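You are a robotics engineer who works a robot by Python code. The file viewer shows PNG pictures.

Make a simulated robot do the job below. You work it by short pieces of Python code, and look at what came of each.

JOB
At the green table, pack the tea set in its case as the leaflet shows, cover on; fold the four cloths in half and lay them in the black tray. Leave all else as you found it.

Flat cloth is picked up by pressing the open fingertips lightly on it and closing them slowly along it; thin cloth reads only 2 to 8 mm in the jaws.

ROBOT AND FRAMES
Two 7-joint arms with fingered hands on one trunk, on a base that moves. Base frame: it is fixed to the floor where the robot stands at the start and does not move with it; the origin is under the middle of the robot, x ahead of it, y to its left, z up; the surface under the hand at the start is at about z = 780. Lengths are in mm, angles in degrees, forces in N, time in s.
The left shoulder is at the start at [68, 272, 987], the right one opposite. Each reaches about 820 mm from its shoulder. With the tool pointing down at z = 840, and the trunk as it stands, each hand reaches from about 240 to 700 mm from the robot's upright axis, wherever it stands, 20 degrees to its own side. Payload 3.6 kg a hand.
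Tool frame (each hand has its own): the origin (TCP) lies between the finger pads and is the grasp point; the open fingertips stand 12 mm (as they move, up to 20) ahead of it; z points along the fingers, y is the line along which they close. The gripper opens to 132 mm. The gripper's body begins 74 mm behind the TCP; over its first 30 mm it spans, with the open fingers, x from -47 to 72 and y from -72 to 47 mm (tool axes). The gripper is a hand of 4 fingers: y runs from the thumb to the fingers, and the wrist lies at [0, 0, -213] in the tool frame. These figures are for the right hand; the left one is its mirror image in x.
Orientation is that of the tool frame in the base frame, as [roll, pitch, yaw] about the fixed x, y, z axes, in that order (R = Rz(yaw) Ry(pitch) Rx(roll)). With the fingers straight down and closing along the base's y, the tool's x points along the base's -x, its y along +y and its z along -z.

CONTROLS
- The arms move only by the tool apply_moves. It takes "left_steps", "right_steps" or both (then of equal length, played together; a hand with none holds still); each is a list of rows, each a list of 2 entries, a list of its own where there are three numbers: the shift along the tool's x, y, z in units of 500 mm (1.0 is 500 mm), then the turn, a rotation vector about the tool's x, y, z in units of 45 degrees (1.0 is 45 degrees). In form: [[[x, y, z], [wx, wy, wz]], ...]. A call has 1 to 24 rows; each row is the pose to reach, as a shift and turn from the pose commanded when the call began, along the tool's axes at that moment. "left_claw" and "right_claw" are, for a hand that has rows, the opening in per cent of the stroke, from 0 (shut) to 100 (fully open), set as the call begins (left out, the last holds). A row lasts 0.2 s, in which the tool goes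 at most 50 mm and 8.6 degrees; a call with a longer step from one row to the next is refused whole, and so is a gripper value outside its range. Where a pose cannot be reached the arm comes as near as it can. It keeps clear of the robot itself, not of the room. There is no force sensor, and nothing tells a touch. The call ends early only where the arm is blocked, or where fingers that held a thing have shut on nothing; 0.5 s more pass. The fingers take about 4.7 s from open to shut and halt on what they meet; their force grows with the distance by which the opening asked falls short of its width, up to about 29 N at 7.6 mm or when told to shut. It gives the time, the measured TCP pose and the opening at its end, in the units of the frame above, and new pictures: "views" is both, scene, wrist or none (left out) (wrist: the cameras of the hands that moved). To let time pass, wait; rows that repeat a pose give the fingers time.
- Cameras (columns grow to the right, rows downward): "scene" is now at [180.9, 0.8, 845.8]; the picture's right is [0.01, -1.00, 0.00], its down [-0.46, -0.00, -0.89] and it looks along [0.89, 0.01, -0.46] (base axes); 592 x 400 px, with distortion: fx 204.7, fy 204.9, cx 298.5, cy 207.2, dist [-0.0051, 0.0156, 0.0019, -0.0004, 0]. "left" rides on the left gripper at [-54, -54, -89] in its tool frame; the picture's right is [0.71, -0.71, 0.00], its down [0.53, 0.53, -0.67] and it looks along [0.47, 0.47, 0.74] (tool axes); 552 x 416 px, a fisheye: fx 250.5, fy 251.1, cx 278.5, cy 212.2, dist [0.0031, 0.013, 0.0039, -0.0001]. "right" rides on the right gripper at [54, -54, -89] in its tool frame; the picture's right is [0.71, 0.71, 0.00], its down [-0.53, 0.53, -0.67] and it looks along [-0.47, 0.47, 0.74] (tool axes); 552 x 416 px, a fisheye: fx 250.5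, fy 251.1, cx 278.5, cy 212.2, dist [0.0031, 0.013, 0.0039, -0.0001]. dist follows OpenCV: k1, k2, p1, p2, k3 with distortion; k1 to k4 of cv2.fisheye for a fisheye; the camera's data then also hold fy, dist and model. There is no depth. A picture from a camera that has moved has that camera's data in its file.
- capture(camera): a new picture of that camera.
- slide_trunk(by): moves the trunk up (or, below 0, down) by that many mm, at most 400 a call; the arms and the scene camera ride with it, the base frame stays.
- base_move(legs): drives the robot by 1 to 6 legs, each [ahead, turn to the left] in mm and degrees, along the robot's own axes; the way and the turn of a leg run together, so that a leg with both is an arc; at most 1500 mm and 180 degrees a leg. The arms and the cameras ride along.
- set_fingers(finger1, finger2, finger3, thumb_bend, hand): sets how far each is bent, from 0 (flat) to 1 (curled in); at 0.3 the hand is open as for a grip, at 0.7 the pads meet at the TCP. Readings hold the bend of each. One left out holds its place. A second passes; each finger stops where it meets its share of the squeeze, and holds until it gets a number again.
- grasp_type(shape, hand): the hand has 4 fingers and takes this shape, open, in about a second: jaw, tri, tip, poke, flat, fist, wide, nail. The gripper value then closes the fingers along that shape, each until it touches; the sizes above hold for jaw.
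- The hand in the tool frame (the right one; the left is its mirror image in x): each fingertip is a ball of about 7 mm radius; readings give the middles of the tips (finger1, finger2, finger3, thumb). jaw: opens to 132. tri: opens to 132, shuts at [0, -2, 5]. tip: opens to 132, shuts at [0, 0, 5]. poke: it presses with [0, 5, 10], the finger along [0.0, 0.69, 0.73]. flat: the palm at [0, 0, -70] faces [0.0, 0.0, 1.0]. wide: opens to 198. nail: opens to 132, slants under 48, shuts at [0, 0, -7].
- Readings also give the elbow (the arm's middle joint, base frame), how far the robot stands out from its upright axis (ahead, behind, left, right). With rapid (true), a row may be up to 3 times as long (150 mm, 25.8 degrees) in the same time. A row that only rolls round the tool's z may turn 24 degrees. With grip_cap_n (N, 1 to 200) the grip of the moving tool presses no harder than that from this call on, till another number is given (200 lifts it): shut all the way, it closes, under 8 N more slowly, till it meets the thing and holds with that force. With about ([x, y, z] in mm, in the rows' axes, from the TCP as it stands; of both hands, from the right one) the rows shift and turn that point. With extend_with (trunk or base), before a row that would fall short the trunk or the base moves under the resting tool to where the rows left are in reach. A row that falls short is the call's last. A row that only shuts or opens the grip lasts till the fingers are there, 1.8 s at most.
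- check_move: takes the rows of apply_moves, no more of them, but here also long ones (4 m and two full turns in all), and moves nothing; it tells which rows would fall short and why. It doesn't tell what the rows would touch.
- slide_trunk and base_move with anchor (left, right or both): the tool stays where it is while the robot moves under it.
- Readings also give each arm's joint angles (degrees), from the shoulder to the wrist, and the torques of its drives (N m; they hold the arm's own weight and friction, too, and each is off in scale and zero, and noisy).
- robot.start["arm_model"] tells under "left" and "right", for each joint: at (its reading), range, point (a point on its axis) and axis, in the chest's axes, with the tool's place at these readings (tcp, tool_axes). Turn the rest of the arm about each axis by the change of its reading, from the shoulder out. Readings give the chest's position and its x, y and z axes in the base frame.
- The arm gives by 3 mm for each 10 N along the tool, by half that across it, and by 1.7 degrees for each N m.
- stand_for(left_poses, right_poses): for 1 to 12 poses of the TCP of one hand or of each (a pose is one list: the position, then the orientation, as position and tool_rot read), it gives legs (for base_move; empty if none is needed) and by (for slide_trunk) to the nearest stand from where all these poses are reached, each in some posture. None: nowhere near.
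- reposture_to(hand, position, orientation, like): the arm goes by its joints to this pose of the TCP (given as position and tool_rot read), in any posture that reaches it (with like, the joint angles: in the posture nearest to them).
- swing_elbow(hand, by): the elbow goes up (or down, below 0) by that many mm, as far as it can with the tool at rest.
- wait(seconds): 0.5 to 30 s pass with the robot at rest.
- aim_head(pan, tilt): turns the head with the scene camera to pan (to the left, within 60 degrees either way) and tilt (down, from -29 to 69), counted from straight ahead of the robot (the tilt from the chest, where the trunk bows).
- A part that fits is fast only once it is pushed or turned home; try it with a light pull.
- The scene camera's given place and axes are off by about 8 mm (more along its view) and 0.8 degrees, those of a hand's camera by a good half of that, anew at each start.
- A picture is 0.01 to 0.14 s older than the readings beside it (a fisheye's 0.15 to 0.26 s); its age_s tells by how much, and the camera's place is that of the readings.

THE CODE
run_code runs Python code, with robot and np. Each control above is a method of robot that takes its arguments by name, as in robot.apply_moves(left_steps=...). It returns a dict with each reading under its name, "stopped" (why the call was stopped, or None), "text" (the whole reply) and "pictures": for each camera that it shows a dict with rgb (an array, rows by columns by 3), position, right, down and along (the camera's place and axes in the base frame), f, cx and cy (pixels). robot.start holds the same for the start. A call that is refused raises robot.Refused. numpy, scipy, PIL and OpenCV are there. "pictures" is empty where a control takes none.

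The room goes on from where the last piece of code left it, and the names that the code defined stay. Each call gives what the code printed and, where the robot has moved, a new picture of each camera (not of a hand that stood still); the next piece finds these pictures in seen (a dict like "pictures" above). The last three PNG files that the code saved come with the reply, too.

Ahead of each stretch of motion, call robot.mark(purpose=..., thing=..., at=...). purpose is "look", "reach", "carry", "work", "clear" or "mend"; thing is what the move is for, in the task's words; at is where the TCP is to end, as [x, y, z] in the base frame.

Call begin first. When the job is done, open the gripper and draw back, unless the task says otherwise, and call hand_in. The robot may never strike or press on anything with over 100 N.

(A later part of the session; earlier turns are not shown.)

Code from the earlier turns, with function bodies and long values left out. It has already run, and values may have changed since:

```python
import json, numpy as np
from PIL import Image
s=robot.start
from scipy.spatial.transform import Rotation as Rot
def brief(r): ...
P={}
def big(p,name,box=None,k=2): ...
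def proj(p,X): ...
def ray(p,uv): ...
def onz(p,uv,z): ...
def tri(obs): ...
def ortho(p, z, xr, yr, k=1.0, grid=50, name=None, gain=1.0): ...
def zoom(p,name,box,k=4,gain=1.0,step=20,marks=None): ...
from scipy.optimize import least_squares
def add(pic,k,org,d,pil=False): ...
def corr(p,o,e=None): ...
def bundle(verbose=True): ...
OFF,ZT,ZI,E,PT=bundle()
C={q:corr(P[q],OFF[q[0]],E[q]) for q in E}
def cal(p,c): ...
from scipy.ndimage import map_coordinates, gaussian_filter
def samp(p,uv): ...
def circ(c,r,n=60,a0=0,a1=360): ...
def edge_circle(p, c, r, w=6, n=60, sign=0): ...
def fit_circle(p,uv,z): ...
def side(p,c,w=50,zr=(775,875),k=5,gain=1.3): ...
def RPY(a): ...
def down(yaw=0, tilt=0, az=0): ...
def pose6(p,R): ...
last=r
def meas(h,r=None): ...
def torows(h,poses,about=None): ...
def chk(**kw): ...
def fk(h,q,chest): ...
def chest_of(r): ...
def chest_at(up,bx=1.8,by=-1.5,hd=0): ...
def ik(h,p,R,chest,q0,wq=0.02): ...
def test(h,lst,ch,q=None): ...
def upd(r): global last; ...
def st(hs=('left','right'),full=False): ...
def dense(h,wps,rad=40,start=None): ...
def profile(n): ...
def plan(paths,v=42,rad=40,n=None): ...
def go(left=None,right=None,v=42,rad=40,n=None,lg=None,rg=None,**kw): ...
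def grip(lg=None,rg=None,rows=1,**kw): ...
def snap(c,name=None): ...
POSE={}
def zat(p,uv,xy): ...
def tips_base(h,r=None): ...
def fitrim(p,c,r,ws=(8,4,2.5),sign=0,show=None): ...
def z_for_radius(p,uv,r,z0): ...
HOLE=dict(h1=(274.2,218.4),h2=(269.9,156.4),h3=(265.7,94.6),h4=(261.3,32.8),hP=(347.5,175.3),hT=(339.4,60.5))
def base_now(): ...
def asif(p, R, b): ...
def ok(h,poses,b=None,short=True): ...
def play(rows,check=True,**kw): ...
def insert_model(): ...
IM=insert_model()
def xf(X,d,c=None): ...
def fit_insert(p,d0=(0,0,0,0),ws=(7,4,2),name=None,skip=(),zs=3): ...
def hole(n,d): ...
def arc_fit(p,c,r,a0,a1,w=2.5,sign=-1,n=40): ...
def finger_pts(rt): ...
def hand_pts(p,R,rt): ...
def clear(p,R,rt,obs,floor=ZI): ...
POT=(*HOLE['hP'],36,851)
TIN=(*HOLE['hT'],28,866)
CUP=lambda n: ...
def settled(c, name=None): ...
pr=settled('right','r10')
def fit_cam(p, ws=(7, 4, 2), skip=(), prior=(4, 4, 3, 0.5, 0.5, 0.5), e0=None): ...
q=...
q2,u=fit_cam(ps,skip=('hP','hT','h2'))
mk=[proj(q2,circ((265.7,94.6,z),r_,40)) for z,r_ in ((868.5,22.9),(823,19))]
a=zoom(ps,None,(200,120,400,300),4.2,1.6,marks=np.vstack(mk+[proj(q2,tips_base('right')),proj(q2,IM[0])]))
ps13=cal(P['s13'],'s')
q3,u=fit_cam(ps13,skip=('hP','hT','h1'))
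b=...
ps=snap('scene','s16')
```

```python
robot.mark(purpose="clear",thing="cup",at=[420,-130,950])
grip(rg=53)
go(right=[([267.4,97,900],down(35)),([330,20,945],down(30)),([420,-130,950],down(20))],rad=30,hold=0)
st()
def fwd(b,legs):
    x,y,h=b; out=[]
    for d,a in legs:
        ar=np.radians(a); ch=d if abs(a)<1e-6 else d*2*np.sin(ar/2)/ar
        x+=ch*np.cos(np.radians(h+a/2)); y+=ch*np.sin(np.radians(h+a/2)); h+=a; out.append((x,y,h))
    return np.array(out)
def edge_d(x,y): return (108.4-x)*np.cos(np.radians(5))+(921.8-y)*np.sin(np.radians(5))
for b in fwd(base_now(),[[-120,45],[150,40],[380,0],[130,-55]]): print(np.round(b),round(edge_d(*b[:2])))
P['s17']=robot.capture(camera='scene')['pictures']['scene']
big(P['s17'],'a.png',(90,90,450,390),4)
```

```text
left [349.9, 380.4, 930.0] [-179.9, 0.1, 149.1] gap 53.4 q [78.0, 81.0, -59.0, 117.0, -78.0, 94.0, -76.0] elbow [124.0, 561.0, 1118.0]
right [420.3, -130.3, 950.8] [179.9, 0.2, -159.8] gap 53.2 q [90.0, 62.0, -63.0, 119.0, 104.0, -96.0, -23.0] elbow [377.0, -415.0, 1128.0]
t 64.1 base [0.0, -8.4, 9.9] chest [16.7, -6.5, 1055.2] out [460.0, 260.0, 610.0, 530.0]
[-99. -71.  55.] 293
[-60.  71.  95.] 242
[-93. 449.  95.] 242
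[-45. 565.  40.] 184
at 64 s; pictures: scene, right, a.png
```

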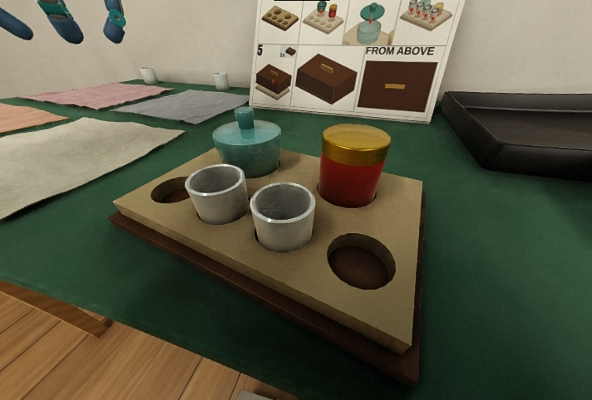

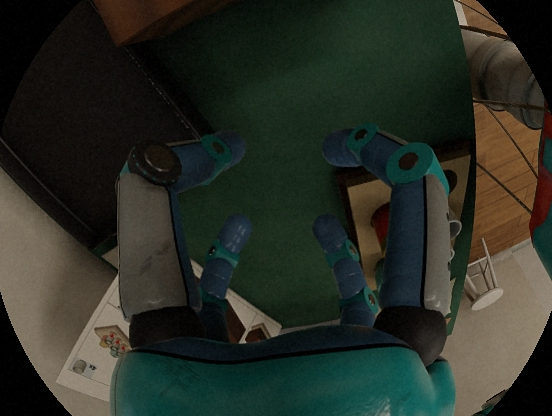

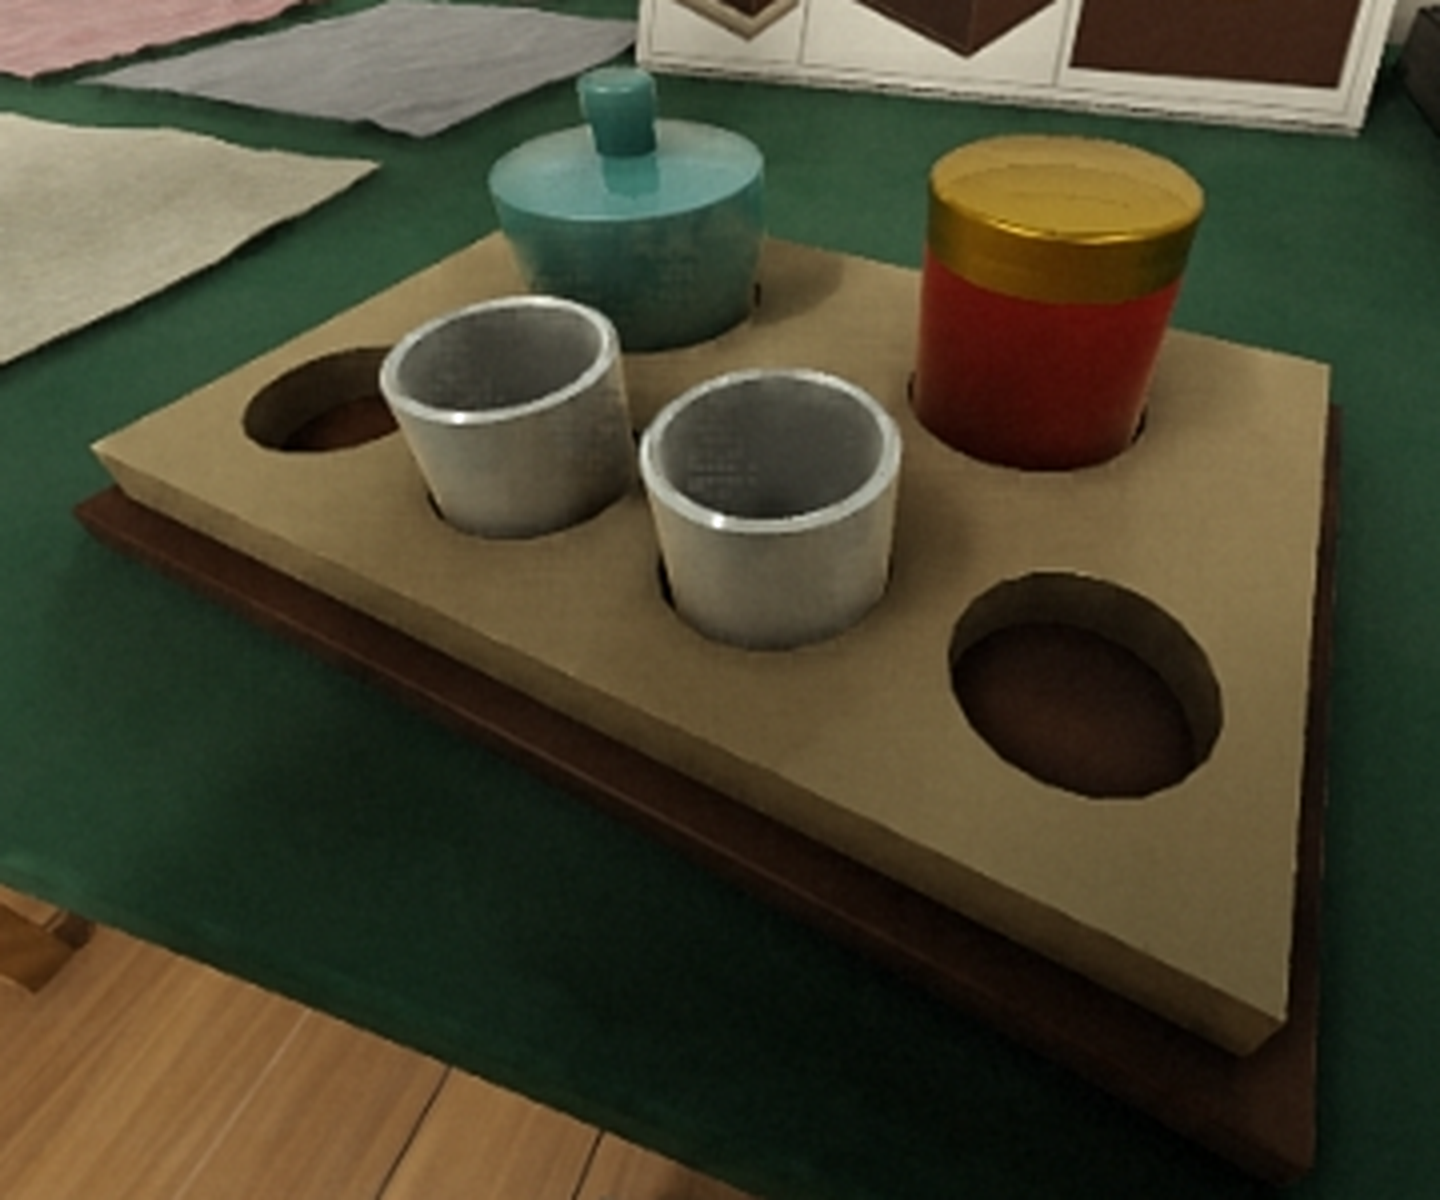

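```python
l9=cal(P['l9'],'l')
for nm,obs in (('C',[(C['s2'],(np.array((861,335))+.5)/2.5-.5),(C['r1'],np.array((968,961))/3.5+(10,0)),(C['s1'],(np.array((304,328))+.5)/2.5-.5)]),('D',[(C['s2'],(np.array((735,293))+.5)/2.5-.5),(C['l1'],np.array((76,355))/3.5+(40,0))])):
    print(nm,tri(obs))
for hd in (35,40,45):
    print(hd,'C',ok('right',[([770,565,870],down(50,16,5)),([782,565,822],down(50,16,5))],(-45,565,hd)))
for hd in (-25,-30,-35):
    print(hd,'D',ok('left',[([750,858,870],down(-40,16,5)),([762,858,822],down(-40,16,5))],(-45,565,hd)))
```

```text
C (array([782.80500707, 568.68956946, 828.15934125]), [array([1. , 0.4]), array([0.3, 0.4]), array([-1. ,  0.4])])
D (array([756.28020016, 859.36583609, 829.12738186]), [array([0., 0.]), array([0., 0.])])
35 C every row is in reach
40 C every row is in reach
45 C every row is in reach
-25 D every row is in reach
-30 D every row is in reach
-35 D every row is in reach
at 64 s; pictures: scene
```

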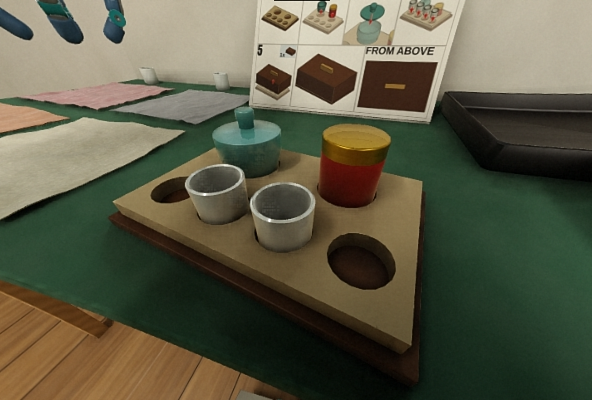

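```python
robot.mark(purpose="reach",thing="far cup",at=[370,700,950])
r=upd(robot.base_move(legs=[[-120,45],[150,40],[380,0],[130,-55]])); print(r['text'])
r=upd(robot.aim_head(pan=-22,tilt=28))
```

```text
clock: 73.5
left_position: [73.0, 1077.2, 930.5]
left_tool_rot: [-179.8, 0.0, 177.9]
left_finger_gap: 53.5
left_shape: jaw
left_bend: [0.54, 0.54, 0.53, 0.54]
left_fingertips: [[-33.5, -0.2, 5.0], [-0.4, 34.0, 4.9], [33.6, -0.4, 6.4], [-0.2, -34.2, 4.5]]
left_joint angles: [77.5, 80.9, -58.4, 116.6, -78.5, 94.3, -76.5]
left_joint torques: [10.52, 4.19, 5.12, -1.16, 0.0, -0.01, 0.01]
left_elbow: [-210.9, 1128.0, 1117.0]
right_position: [380.1, 664.0, 951.6]
right_tool_rot: [179.9, 0.2, -131.0]
right_finger_gap: 53.2
right_shape: jaw
right_bend: [0.54, 0.54, 0.54, 0.54]
right_fingertips: [[33.1, -0.2, 5.7], [0.1, 32.7, 5.0], [-32.8, 0.8, 4.8], [-0.1, -32.6, 5.3]]
right_joint angles: [90.2, 61.8, -62.6, 118.6, 103.7, -96.0, -22.8]
right_joint torques: [11.08, 4.07, 5.78, -1.22, 0.02, 0.0, -0.01]
right_elbow: [480.2, 394.1, 1127.9]
trunk travel left (down, up): [-332.0, 343.0]
robot x, y, heading: [-46.1, 568.7, 38.6]
stands out: [460.0, 260.0, 610.0, 530.0]
chest position: [-32.9, 577.9, 1054.8]
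chest axes: [[0.7786, 0.6233, -0.0734], [-0.6249, 0.7807, 0.0], [0.0573, 0.0459, 0.9973]]
head pan, tilt: [12.0, 39.9]
at 75 s; pictures: scene, right, left
```

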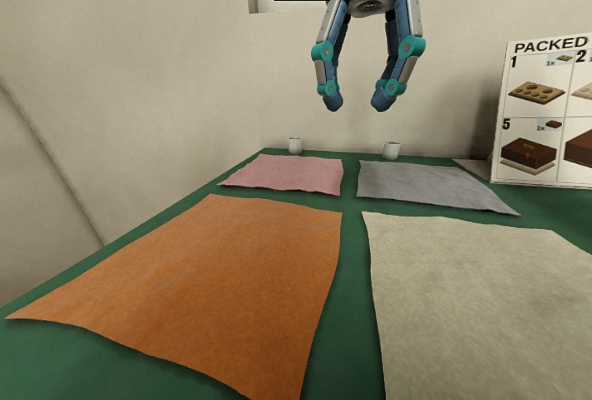

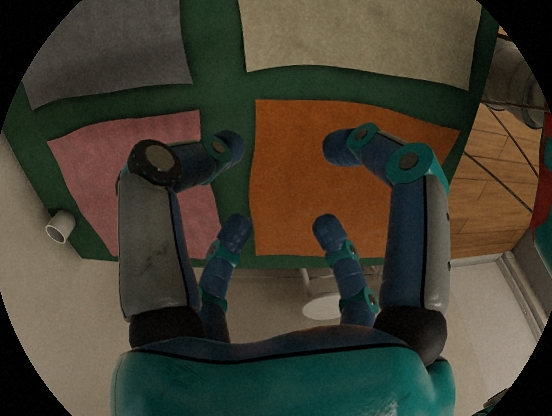

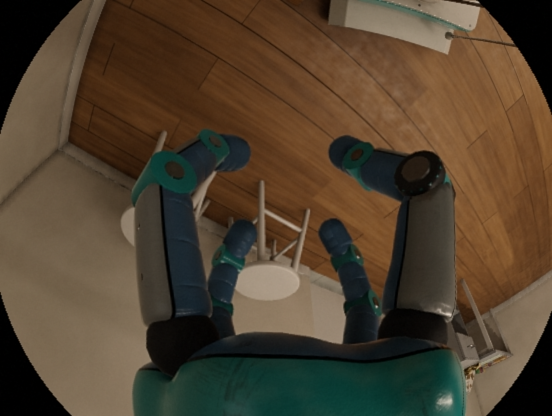

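```python
for c,n in (('left','l11'),('right','r11'),('scene','s18')): P[n]=seen[c]; POSE[n]=last
pl=cal(P['l11'],'l');pr=cal(P['r11'],'r'); ps=cal(P['s18'],'s')
cl=[k for k in PT if k[0] in 'cgop' or k in('tFL','tNL','LBL','LTL')]
zoom(ps,'a.png',(0,20,592,400),2.6,1.2,marks=proj(ps,np.vstack([[PT[k] for k in cl],circ((782.8,568.7,830),22.9,12),circ((756.3,859.4,830),22.9,12)])))
ortho(pr,786,(100,900),(300,1050),1.2,name='b.png',gain=1.8)
def torob(X,b=None):
    b=base_now() if b is None else b; return Rot.from_euler('z',-b[2],degrees=True).apply(np.array(X)-[b[0],b[1],0])
def fromrob(X,b=None):
    b=base_now() if b is None else b; return Rot.from_euler('z',b[2],degrees=True).apply(np.array(X,float))+[b[0],b[1],0]
for z in (30,150,250):
    print(z,[np.round(torob(onz(pl,uv,z))) for uv in [(329,25),(344,27),(449,54),(478,30)]])
zoom(pl,'c.png',(300,0,520,90),6,1.4);
```

```text
30 [array([237., 221.,  30.]), array([180., 219.,  30.]), array([-291.,  209.,   30.]), array([-409.,   57.,   30.])]
150 [array([259., 224., 150.]), array([210., 223., 150.]), array([-204.,  214.,  150.]), array([-309.,   80.,  150.])]
250 [array([278., 227., 250.]), array([234., 226., 250.]), array([-132.,  218.,  250.]), array([-225.,  100.,  250.])]
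at 75 s; pictures: a.png, b.png, c.png
```

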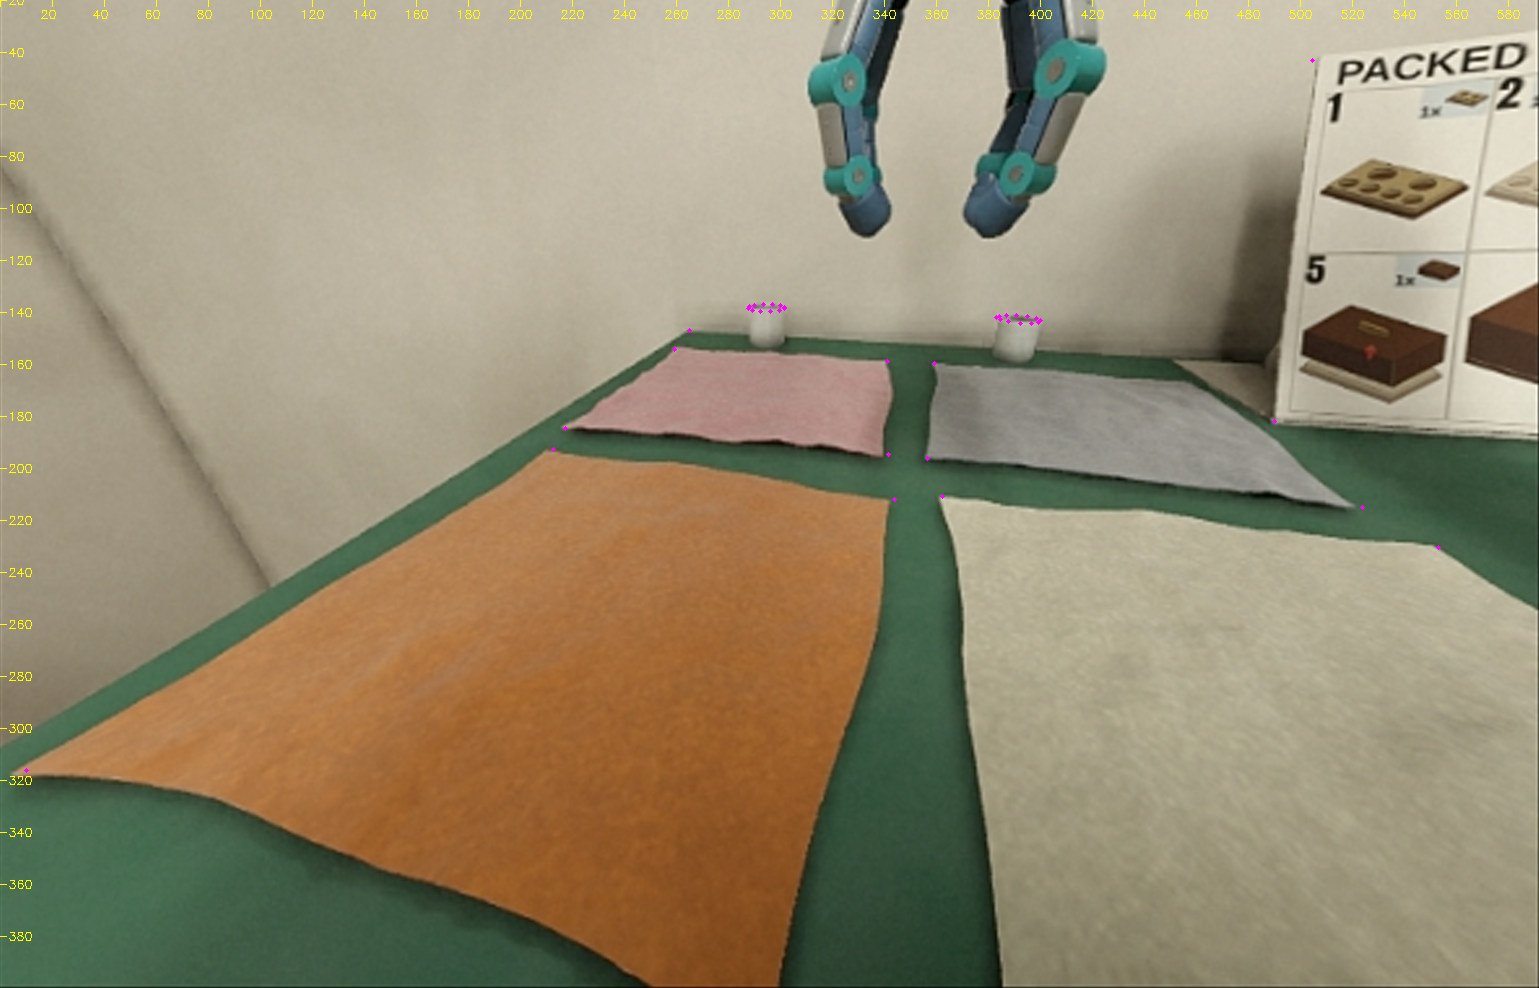

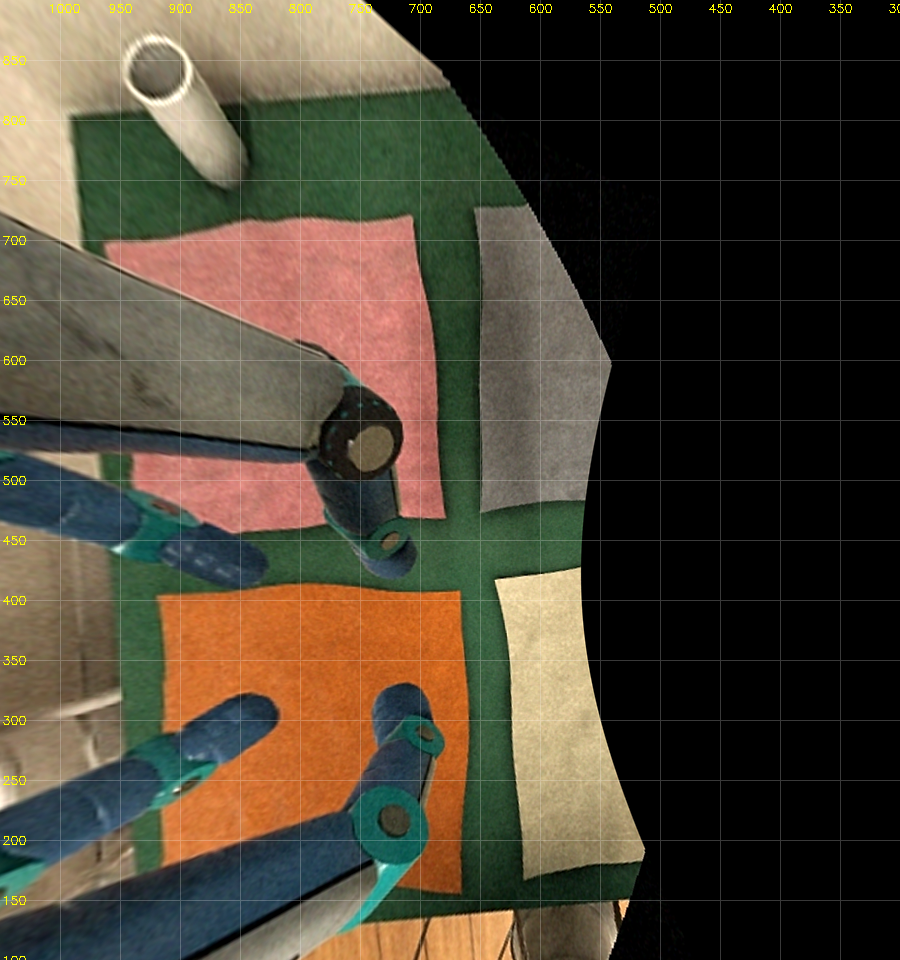

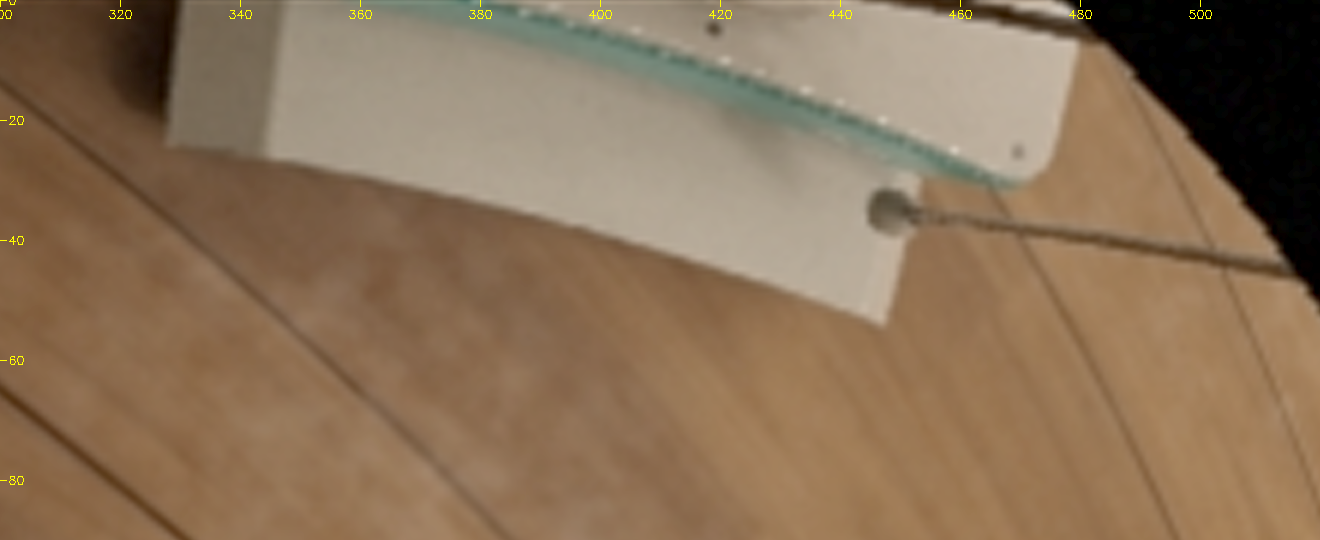

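```python
robot.mark(purpose="reach",thing="far cup",at=[770,568,875])
RC=down(50,16,5)
go(right=[([700,575,925],RC),([770,568,875],RC)],rg=62,hold=1)
st(('right',))
pr=snap('right','r12')
x,e,uv=fitrim(pr,(785,568,830),22.9,ws=(7,3,2),sign=-1); cC=z_for_radius(pr,uv,22.9,830); print('cupC',x,e,cC)
Image.fromarray(np.hstack([zoom(pr,None,(140,0,420,280),2.5,1.6,marks=uv),ortho(pr,785,(700,875),(480,655),4,grid=10,gain=1.8)])).save('a.png')
```

```text
right [769.4, 567.4, 875.4] [-168.6, 11.2, -129.0] gap 62.7 q [79.0, 62.0, -67.0, 51.0, 80.0, -79.0, -94.0] elbow [485.0, 380.0, 1077.0]
t 77.9 base [-46.1, 568.7, 38.6] chest [-32.5, 578.3, 1055.8] out [690.0, 260.0, 610.0, 580.0]
cupC [784.89265107 568.20907086  22.93009308] 0.18275470051905884 [784.85154539 568.10798636 830.17199216]
at 78 s; pictures: scene, right, a.png
```

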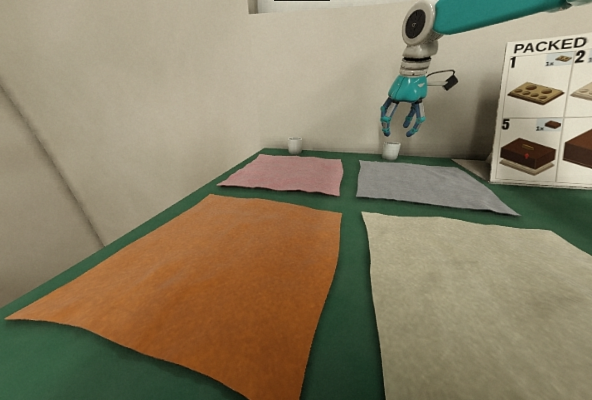

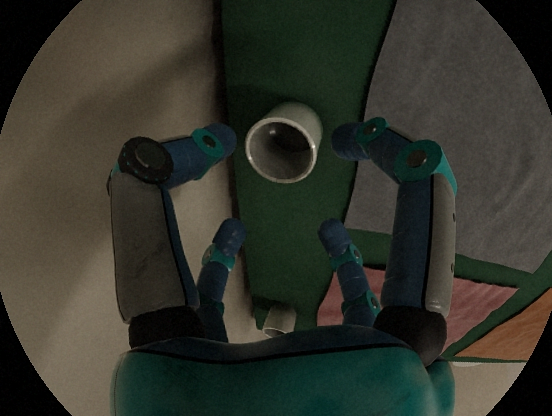

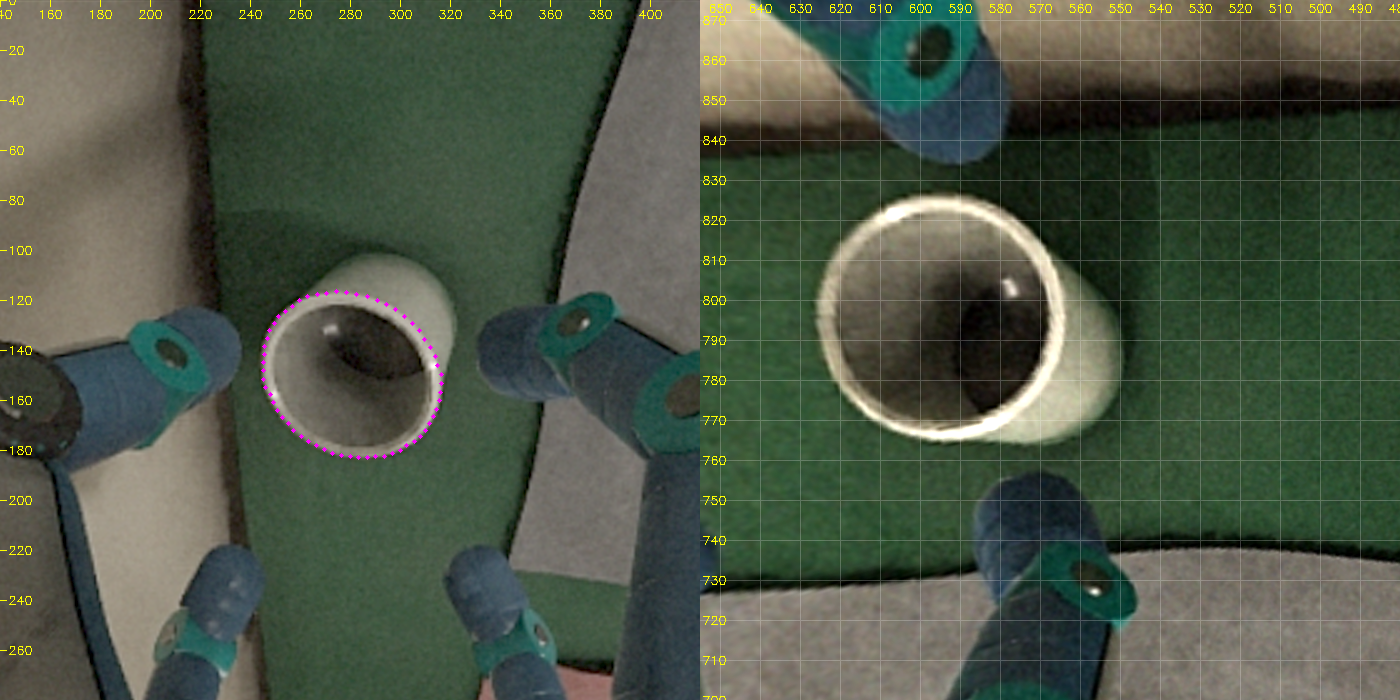

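```python
robot.mark(purpose="reach",thing="far cup",at=[783.4,569,823.3])
go(right=[([783,569,852],RC),([783.4,569,823.3],RC)],v=20,rad=10)
grip(rg=0,grip_cap_n=20); st(('right',),True)
pr=snap('right','r13')
zoom(pr,'a.png',(140,0,420,280),2.5,1.6)
assert 33<last['right_finger_gap']<48
robot.mark(purpose="carry",thing="far cup",at=[400,600,950])
go(right=[([778,569,875],RC),([440,640,950],down(55,16,10))],rad=40,hold=0)
st(('right',),True)
```

```text
right [784.0, 569.1, 823.1] [-168.5, 11.2, -129.1] gap 41.7 q [75.0, 56.0, -66.0, 42.0, 80.0, -73.0, -99.0] elbow [484.0, 403.0, 1049.0]
   tips [[27.2, -0.3, 3.4], [-0.2, 26.2, 4.4], [-24.9, 0.1, 3.8], [-0.3, -24.8, 4.1]] bend [0.58, 0.59, 0.59, 0.57] tau [14.42, 7.04, 4.35, 0.2, -0.07, 0.18, 0.05]
t 80.8 base [-46.1, 568.7, 38.6] chest [-32.3, 578.3, 1055.8] out [700.0, 260.0, 610.0, 590.0]
right [439.3, 637.3, 949.4] [-168.5, 11.1, -123.4] gap 41.5 q [88.0, 69.0, -62.0, 125.0, 89.0, -98.0, -32.0] elbow [479.0, 356.0, 1129.0]
   tips [[27.2, -0.3, 3.4], [-0.2, 26.2, 4.4], [-24.9, 0.1, 3.8], [-0.3, -24.8, 4.1]] bend [0.58, 0.59, 0.6, 0.58] tau [10.6, 3.86, 5.97, -1.14, -0.04, 0.02, 0.0]
t 83.7 base [-46.1, 568.7, 38.6] chest [-32.4, 578.2, 1055.9] out [470.0, 260.0, 610.0, 560.0]
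at 84 s; pictures: scene, right, a.png
```

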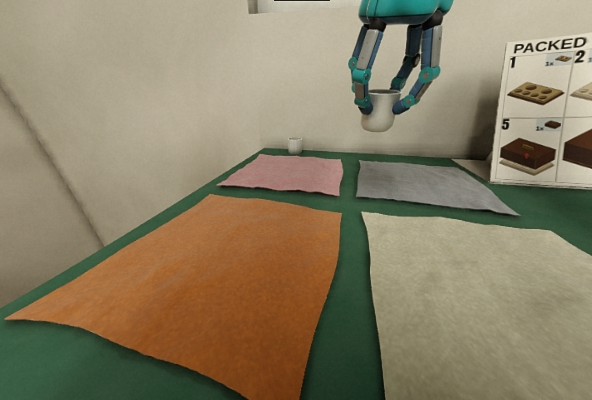

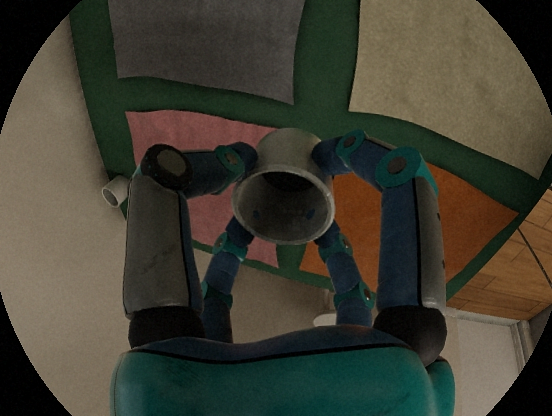

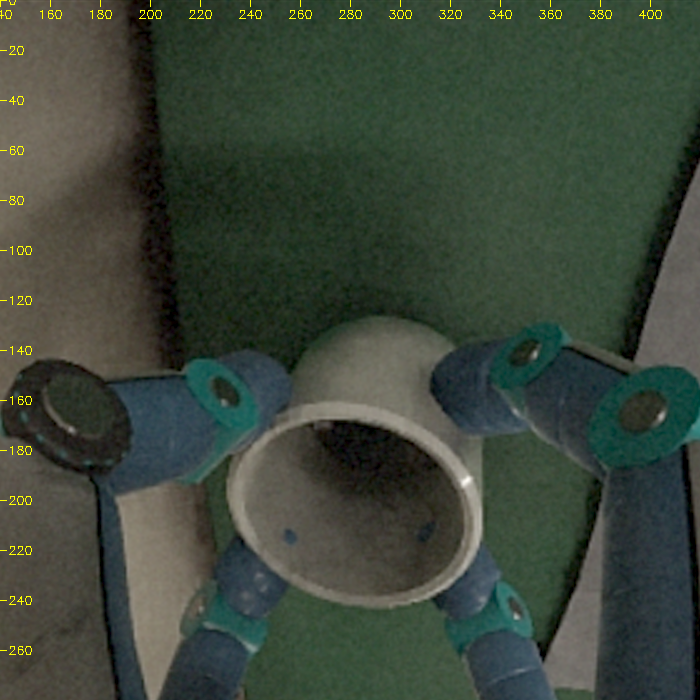

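```python
robot.mark(purpose="reach",thing="last cup",at=[745,859,875])
r=upd(robot.base_move(legs=[[-20,-22],[18,-47]])); st()
RD=down(-40,14,5)
print(ok('left',[([745,859,875],RD),([758,859,823],RD)]))
go(left=[([670,830,925],RD),([746,859,875],RD)],lg=62,hold=1)
st(('left',))
pl=snap('left','l13')
x,e,uv=fitrim(pl,(760,859,830),22.7,ws=(8,3,2),sign=-1); cD=z_for_radius(pl,uv,22.7,830); print('cupD',x,e,cD)
Image.fromarray(np.hstack([zoom(pl,None,(140,0,420,280),2.5,1.6,marks=uv),ortho(pl,785,(680,855),(770,945),4,grid=10,gain=1.8)])).save('a.png')
```

```text
left [499.0, 666.5, 930.4] [-179.8, 0.0, 108.1] gap 53.5 q [78.0, 81.0, -58.0, 117.0, -79.0, 94.0, -76.0] elbow [448.0, 951.0, 1118.0]
right [212.1, 170.6, 949.6] [-168.3, 11.4, 166.9] gap 41.7 q [88.0, 69.0, -62.0, 126.0, 88.0, -98.0, -32.0] elbow [-40.0, 37.0, 1129.0]
t 88.1 base [-18.5, 602.5, -31.1] chest [-5.3, 594.2, 1055.8] out [470.0, 260.0, 610.0, 560.0]
every row is in reach
left [745.6, 859.4, 874.5] [170.0, 9.7, 139.0] gap 61.2 q [67.0, 85.0, -64.0, 70.0, -91.0, 76.0, -97.0] elbow [434.0, 982.0, 1095.0]
t 90.8 base [-18.5, 602.5, -31.1] chest [-5.3, 594.6, 1054.2] out [580.0, 260.0, 680.0, 560.0]
cupD [760.73410328 857.91401537  22.61480422] 0.18159110558231362 [760.83082167 858.19491261 829.50342265]
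at 91 s; pictures: scene, right, left, a.png
```

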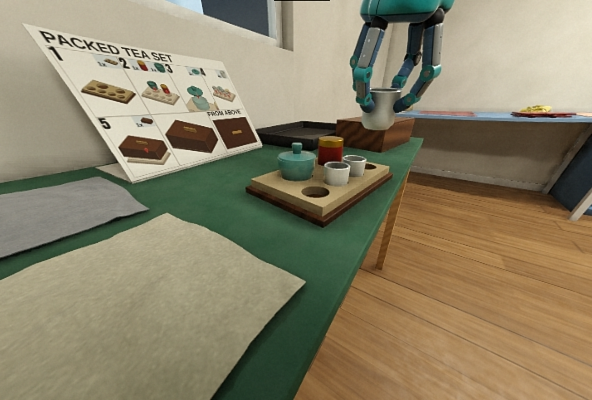

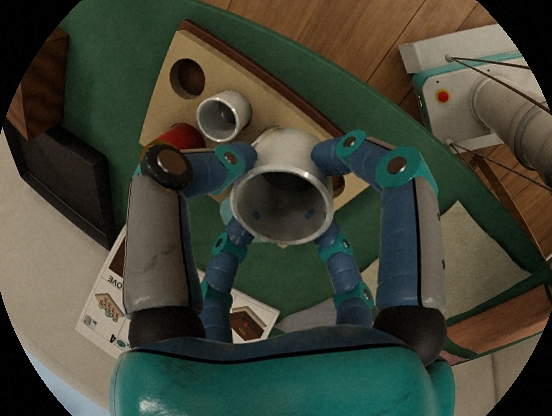

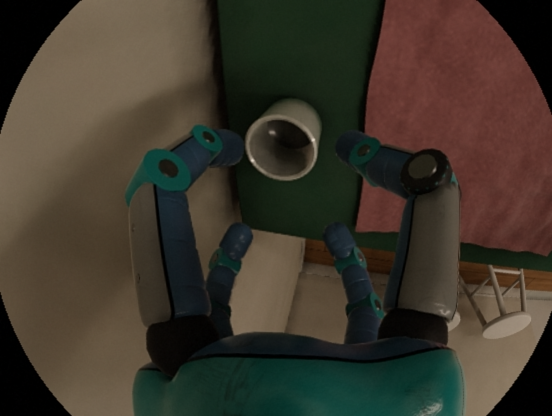

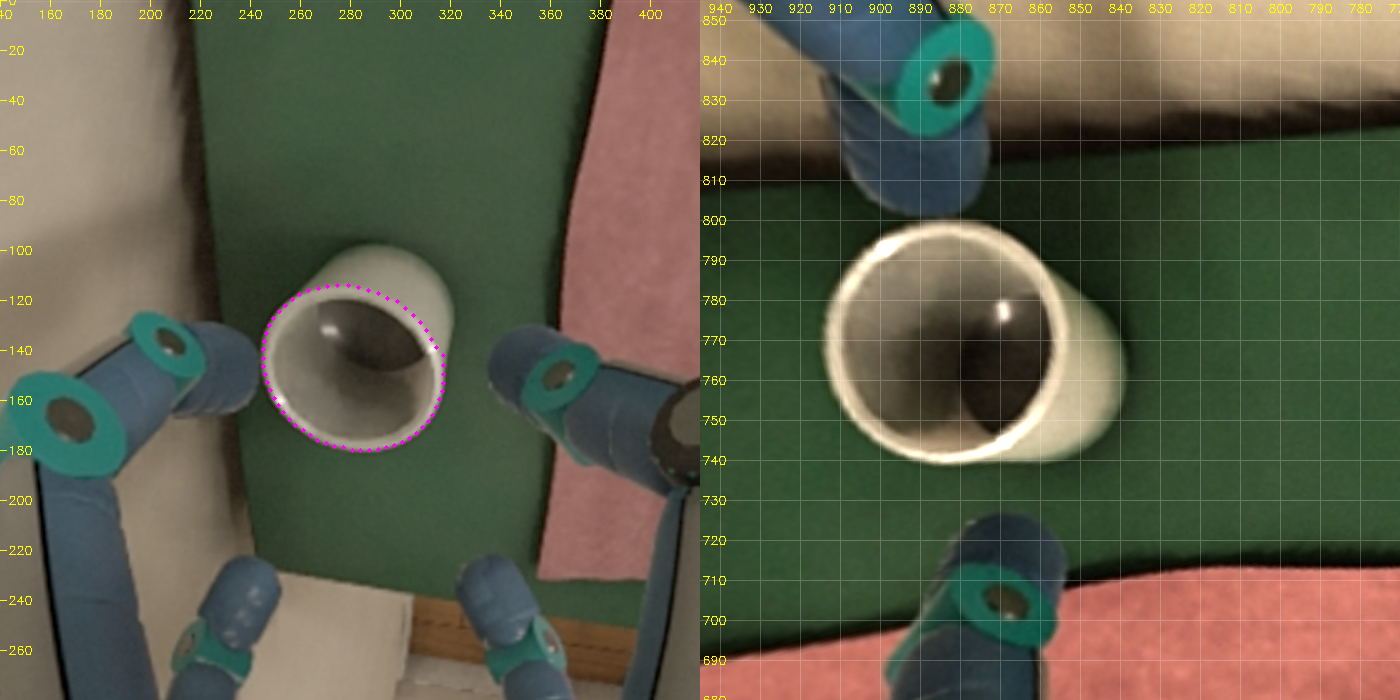

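```python
RD=down(-40,7,5)
robot.mark(purpose="reach",thing="last cup",at=[760,858,823.5])
go(left=[([759.5,858.2,852],RD),([760,858.2,823.5],RD)],v=20,rad=10)
grip(lg=0,grip_cap_n=20); st(('left',),True)
assert 33<last['left_finger_gap']<48
robot.mark(purpose="carry",thing="last cup",at=[470,610,950])
go(left=[([754,858,880],RD),([470,610,950],down(-60,4,-20))],rad=40)
st(('left',),True)
```

```text
left [760.3, 858.3, 823.4] [175.1, 5.0, 139.7] gap 38.8 q [66.0, 75.0, -65.0, 52.0, -88.0, 78.0, -107.0] elbow [458.0, 941.0, 1063.0]
   tips [[-26.9, -0.6, 5.5], [0.1, 26.4, 5.5], [23.7, -0.2, 4.4], [0.1, -23.3, 4.9]] bend [0.58, 0.58, 0.6, 0.59] tau [12.53, 8.05, 4.8, -0.59, 0.04, -0.08, 0.04]
t 94.1 base [-18.5, 602.5, -31.1] chest [-5.2, 594.5, 1054.2] out [590.0, 260.0, 680.0, 560.0]
left [470.3, 608.4, 950.3] [177.2, 3.2, 120.3] gap 38.8 q [84.0, 71.0, -58.0, 119.0, -81.0, 97.0, -52.0] elbow [469.0, 900.0, 1120.0]
   tips [[-26.9, -0.6, 5.5], [0.1, 26.4, 5.5], [23.7, -0.2, 4.4], [0.1, -23.3, 4.9]] bend [0.58, 0.58, 0.6, 0.59] tau [10.93, 4.39, 5.41, -0.97, 0.02, -0.12, 0.01]
t 97.2 base [-18.5, 602.5, -31.1] chest [-5.7, 594.4, 1056.3] out [470.0, 260.0, 570.0, 560.0]
at 97 s; pictures: scene, left
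```

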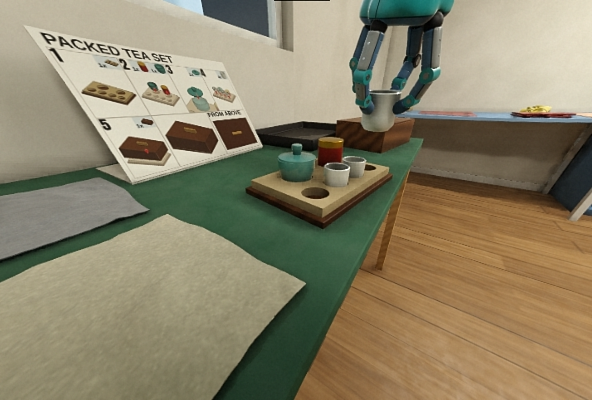

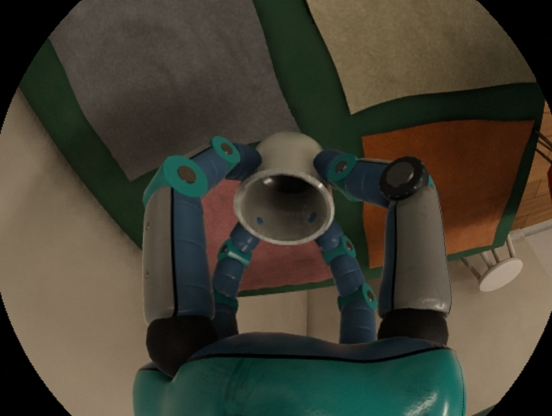

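```python
LEGS_=[(160,901),(285,-585)]
def pathcheck(b,legs):
    fine=[]
    for d,a in legs: fine+=[[d/20,a/20]]*20
    B=fwd(b,fine); m=1e9
    for bb in B:
        for c in LEGS_:
            for o in ((-27,-27),(-27,27),(27,-27),(27,27)):
                q=torob([c[0]+o[0],c[1]+o[1],0],bb); m=min(m,np.hypot(max(abs(q[0])-255,0),max(abs(q[1])-225,0)))
    return np.round(B[19::20]).tolist(),'leg clearance',round(m),'min edge d',round(min(edge_d(*bb[:2]) for bb in B))
legs=[[-200,-25],[100,-31],[570,0],[80,92]]
print(pathcheck(base_now(),legs))
robot.mark(purpose="carry",thing="two cups",at=[330,320,950])
r=upd(robot.base_move(legs=legs)); st(full=True)
r=upd(robot.aim_head(pan=10,tilt=30))
```

```text
([[-162.0, 739.0, -56.0], [-131.0, 646.0, -87.0], [-102.0, 76.0, -87.0], [-48.0, 29.0, 5.0]], 'leg clearance', 50, 'min edge d', 162)
left [347.8, 266.2, 951.1] [177.2, 3.1, 156.2] gap 38.9 q [84.0, 71.0, -58.0, 118.0, -81.0, 97.0, -52.0] elbow [176.0, 501.0, 1120.0]
   tips [[-27.6, -0.2, 4.9], [0.1, 26.8, 3.1], [24.2, -0.2, 5.0], [0.1, -23.3, 4.9]] bend [0.58, 0.58, 0.6, 0.59] tau [11.52, 4.59, 5.47, -0.83, -0.04, 0.06, 0.07]
right [395.3, -239.7, 950.1] [-168.3, 11.5, -157.2] gap 41.8 q [87.0, 69.0, -62.0, 126.0, 88.0, -98.0, -31.0] elbow [272.0, -496.0, 1129.0]
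   tips [[26.1, 0.7, 4.0], [0.5, 25.6, 3.5], [-25.0, 0.4, 4.5], [-0.3, -24.8, 4.1]] bend [0.59, 0.59, 0.59, 0.57] tau [10.45, 2.99, 5.82, -1.19, -0.22, 0.06, 0.03]
t 107.9 base [-42.4, -25.1, 4.8] chest [-29.6, -26.0, 1056.5] out [470.0, 260.0, 570.0, 560.0]
at 109 s; pictures: scene, right, left
```

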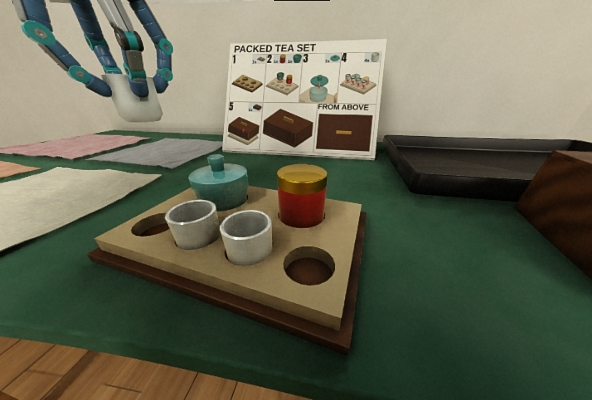

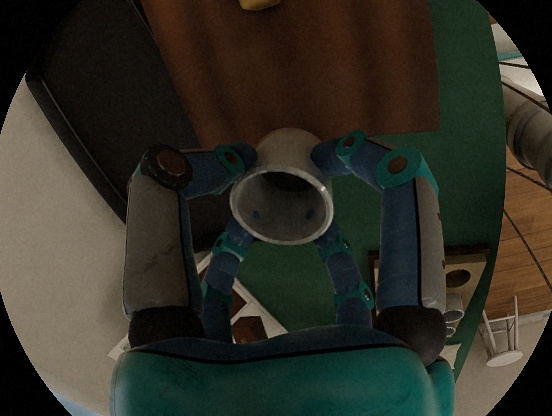

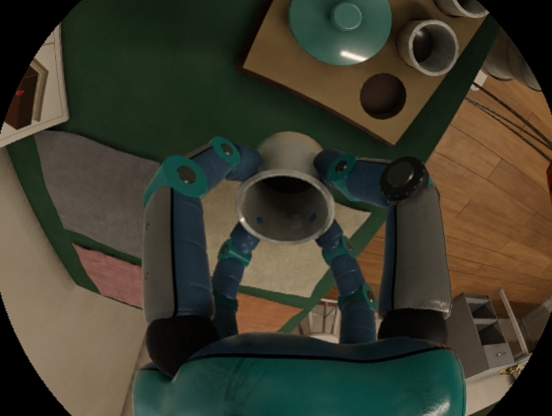

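```python
for c,n in (('left','l14'),('right','r14'),('scene','s19')): P[n]=seen[c]; POSE[n]=last
def cam_in_tool(p,h):
    # picture with the camera placed in the tool frame (nominal mount + fitted offset)
    q=dict(p); sx=-1 if h=='left' else 1; s2=np.sqrt(.5)
    ref=P['l0' if h=='left' else 'r0']; pos,R=meas(h,s)
    q['position']=np.array([54.*sx,-54,-89])
    al=np.array([-0.473*sx,0.473,0.743]); al/=np.linalg.norm(al); ri=np.array([s2,s2*sx,0]); q['along']=al;q['right']=ri;q['down']=np.cross(al,ri)
    return corr(q,OFF[h[0]])
def edges_along(p,uv,w=4):
    t=np.gradient(uv,axis=0); n=np.c_[t[:,1],-t[:,0]]; n/=np.linalg.norm(n,axis=1,keepdims=True)
    c=uv.mean(0); n*=np.sign(((uv-c)*n).sum(1).mean())
    o=np.arange(-w-1,w+1.01,.1); I=samp(p,uv[:,None]+o[None,:,None]*n[:,None])
    g=-np.gradient(gaussian_filter(I[...,0]+I[...,2],(0,6)),axis=1); j=g[:,10:-10].argmax(1)+10
    return uv+o[j][:,None]*n,n,g[np.arange(len(uv)),j]
def cupcirc(x,dz,r_,a):
    Rc=Rot.from_rotvec([np.radians(x[3]),np.radians(x[4]),0])
    return x[:3]+Rc.apply(np.c_[r_*np.cos(a),r_*np.sin(a),np.full(len(a),dz)])
def fit_cup(p,h,x0,rb=None,free_rb=False):
    q=cam_in_tool(p,h); x=np.array(x0,float); A=np.radians(np.arange(0,360,6)); a0=-45 if h=='right' else -135
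    B=np.radians(np.arange(a0-50,a0+51,5)); A=A[np.abs((np.degrees(A)-a0+180)%360-180)>-1]
    rb=rb or 20.3
    for w in (5,3,2):
        u1,n1,g1=edges_along(p,proj(q,cupcirc(x,0,22.8,A)),min(w,3)); u2,n2,g2=edges_along(p,proj(q,cupcirc(x,41,rb,B)),w)
        def f(y):
            return np.r_[((proj(q,cupcirc(y,0,22.8,A))-u1)*n1).sum(1),((proj(q,cupcirc(y,41,y[5] if free_rb else rb,B))-u2)*n2).sum(1),(y[3:5]*5 if free_rb else [y[5]-rb])]
        so=least_squares(f,np.r_[x[:5],rb],loss='cauchy',f_scale=.5); x=so.x[:5]; rb=so.x[5]
    print(h,np.round(x,2),'rb',round(rb,2),'med',round(np.median(np.abs(so.fun)),2))
    return x,rb,zoom(p,None,(220,110,350,260),3,1.5,step=0,marks=np.vstack([proj(q,cupcirc(x,0,22.8,A)),proj(q,cupcirc(x,41,rb,B))]))
x1,rbR,i1=fit_cup(P['r10'],'right',[0,0,-7,0,0],free_rb=True)
x2,rbL,i2=fit_cup(P['l9'],'left',[0,0,-7,0,0],free_rb=True)
xR,_,i3=fit_cup(P['r14'],'right',[0,0,-7,0,0],rbR)
xL,_,i4=fit_cup(P['l14'],'left',[0,0,-7,0,0],rbL)
Image.fromarray(np.hstack([i1,i3,i2,i4])).save('a.png')
for h,x in (('left',xL),('right',xR)):
    print(h,'cup axis in base',np.round((meas(h)[1]*Rot.from_rotvec([np.radians(x[3]),np.radians(x[4]),0])).apply([0,0,1]),3))
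ps=cal(P['s19'],'s'); Image.fromarray(side(ps,meas('left')[0],w=60,zr=(890,1000),k=5)).save('b.png')
```

```text
right [ 0.33 -1.12 -6.59  2.78  0.  ] rb 21.23 med 0.33
left [-0.35  2.18 -6.29  0.51 -0.02] rb 20.82 med 0.2
right [-0.24 -2.96 -6.67 -3.83  6.3 ] rb 21.23 med 0.23
left [-1.38  2.27 -5.46  4.28  3.94] rb 20.82 med 0.24
left cup axis in base [-0.025 -0.021 -0.999]
right cup axis in base [ 0.131 -0.092 -0.987]
at 109 s; pictures: a.png, b.png
```

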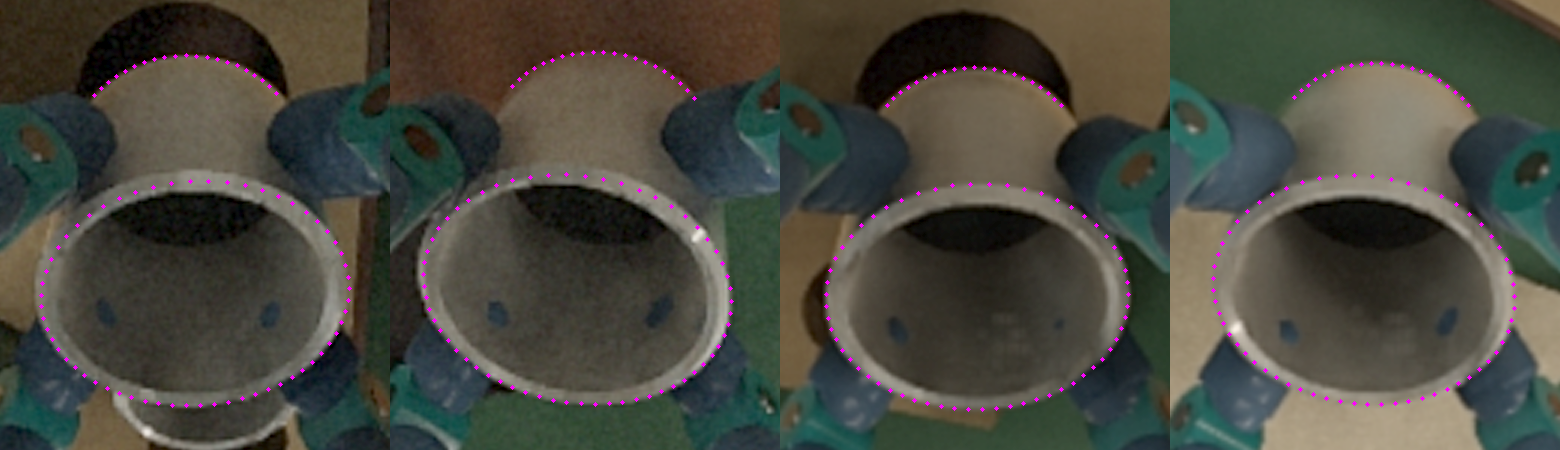

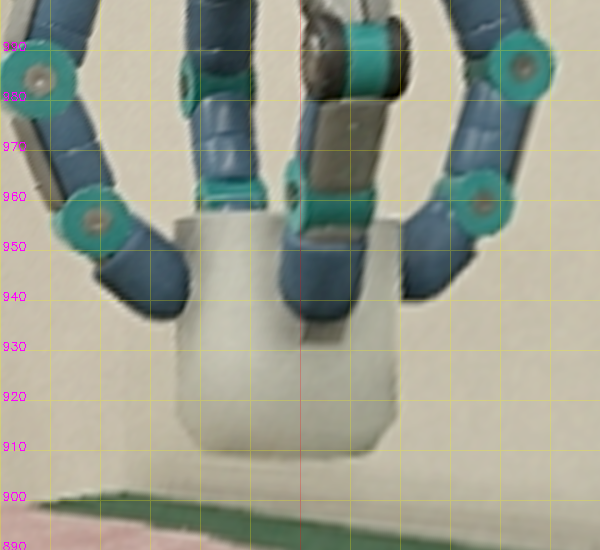

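```python
xR[3:5]=[-4.5,5.8]
def Rc_(x): return Rot.from_rotvec([np.radians(x[3]),np.radians(x[4]),0])
def tcp_for(x,rim,yaw):
    R=down(yaw)*Rc_(x).inv(); return np.array(rim,float)-R.apply(x[:3]),R
for yaw in range(-75,-45,4): print('h1',yaw,clear(*tcp_for(xL,(*HOLE['h1'],841),yaw),34,[POT,CUP('h2')]))
for yaw in range(38,66,4): print('h4',yaw,clear(*tcp_for(xR,(*HOLE['h4'],841),yaw),34,[TIN,CUP('h3')]))
```

```text
h1 -75 [10.3 19.  -6.9]
h1 -71 [10.3 15.9 -4.8]
h1 -67 [10.3 12.9 -2.4]
h1 -63 [10.3 10.   0. ]
h1 -59 [10.3  7.2  2.7]
h1 -55 [10.3  4.5  5.5]
h1 -51 [10.3  2.   8.4]
h1 -47 [10.3 -0.2 11.2]
h4 38 [8.2 5.4 9.2]
h4 42 [8.2 8.3 8.2]
h4 46 [ 8.2 11.3  5.3]
h4 50 [ 8.2 14.5  2.4]
h4 54 [ 8.2 17.7 -0.4]
h4 58 [ 8.2 20.8 -3.1]
h4 62 [ 8.2 24.  -5.6]
at 109 s; pictures: none, as the robot has not moved
```

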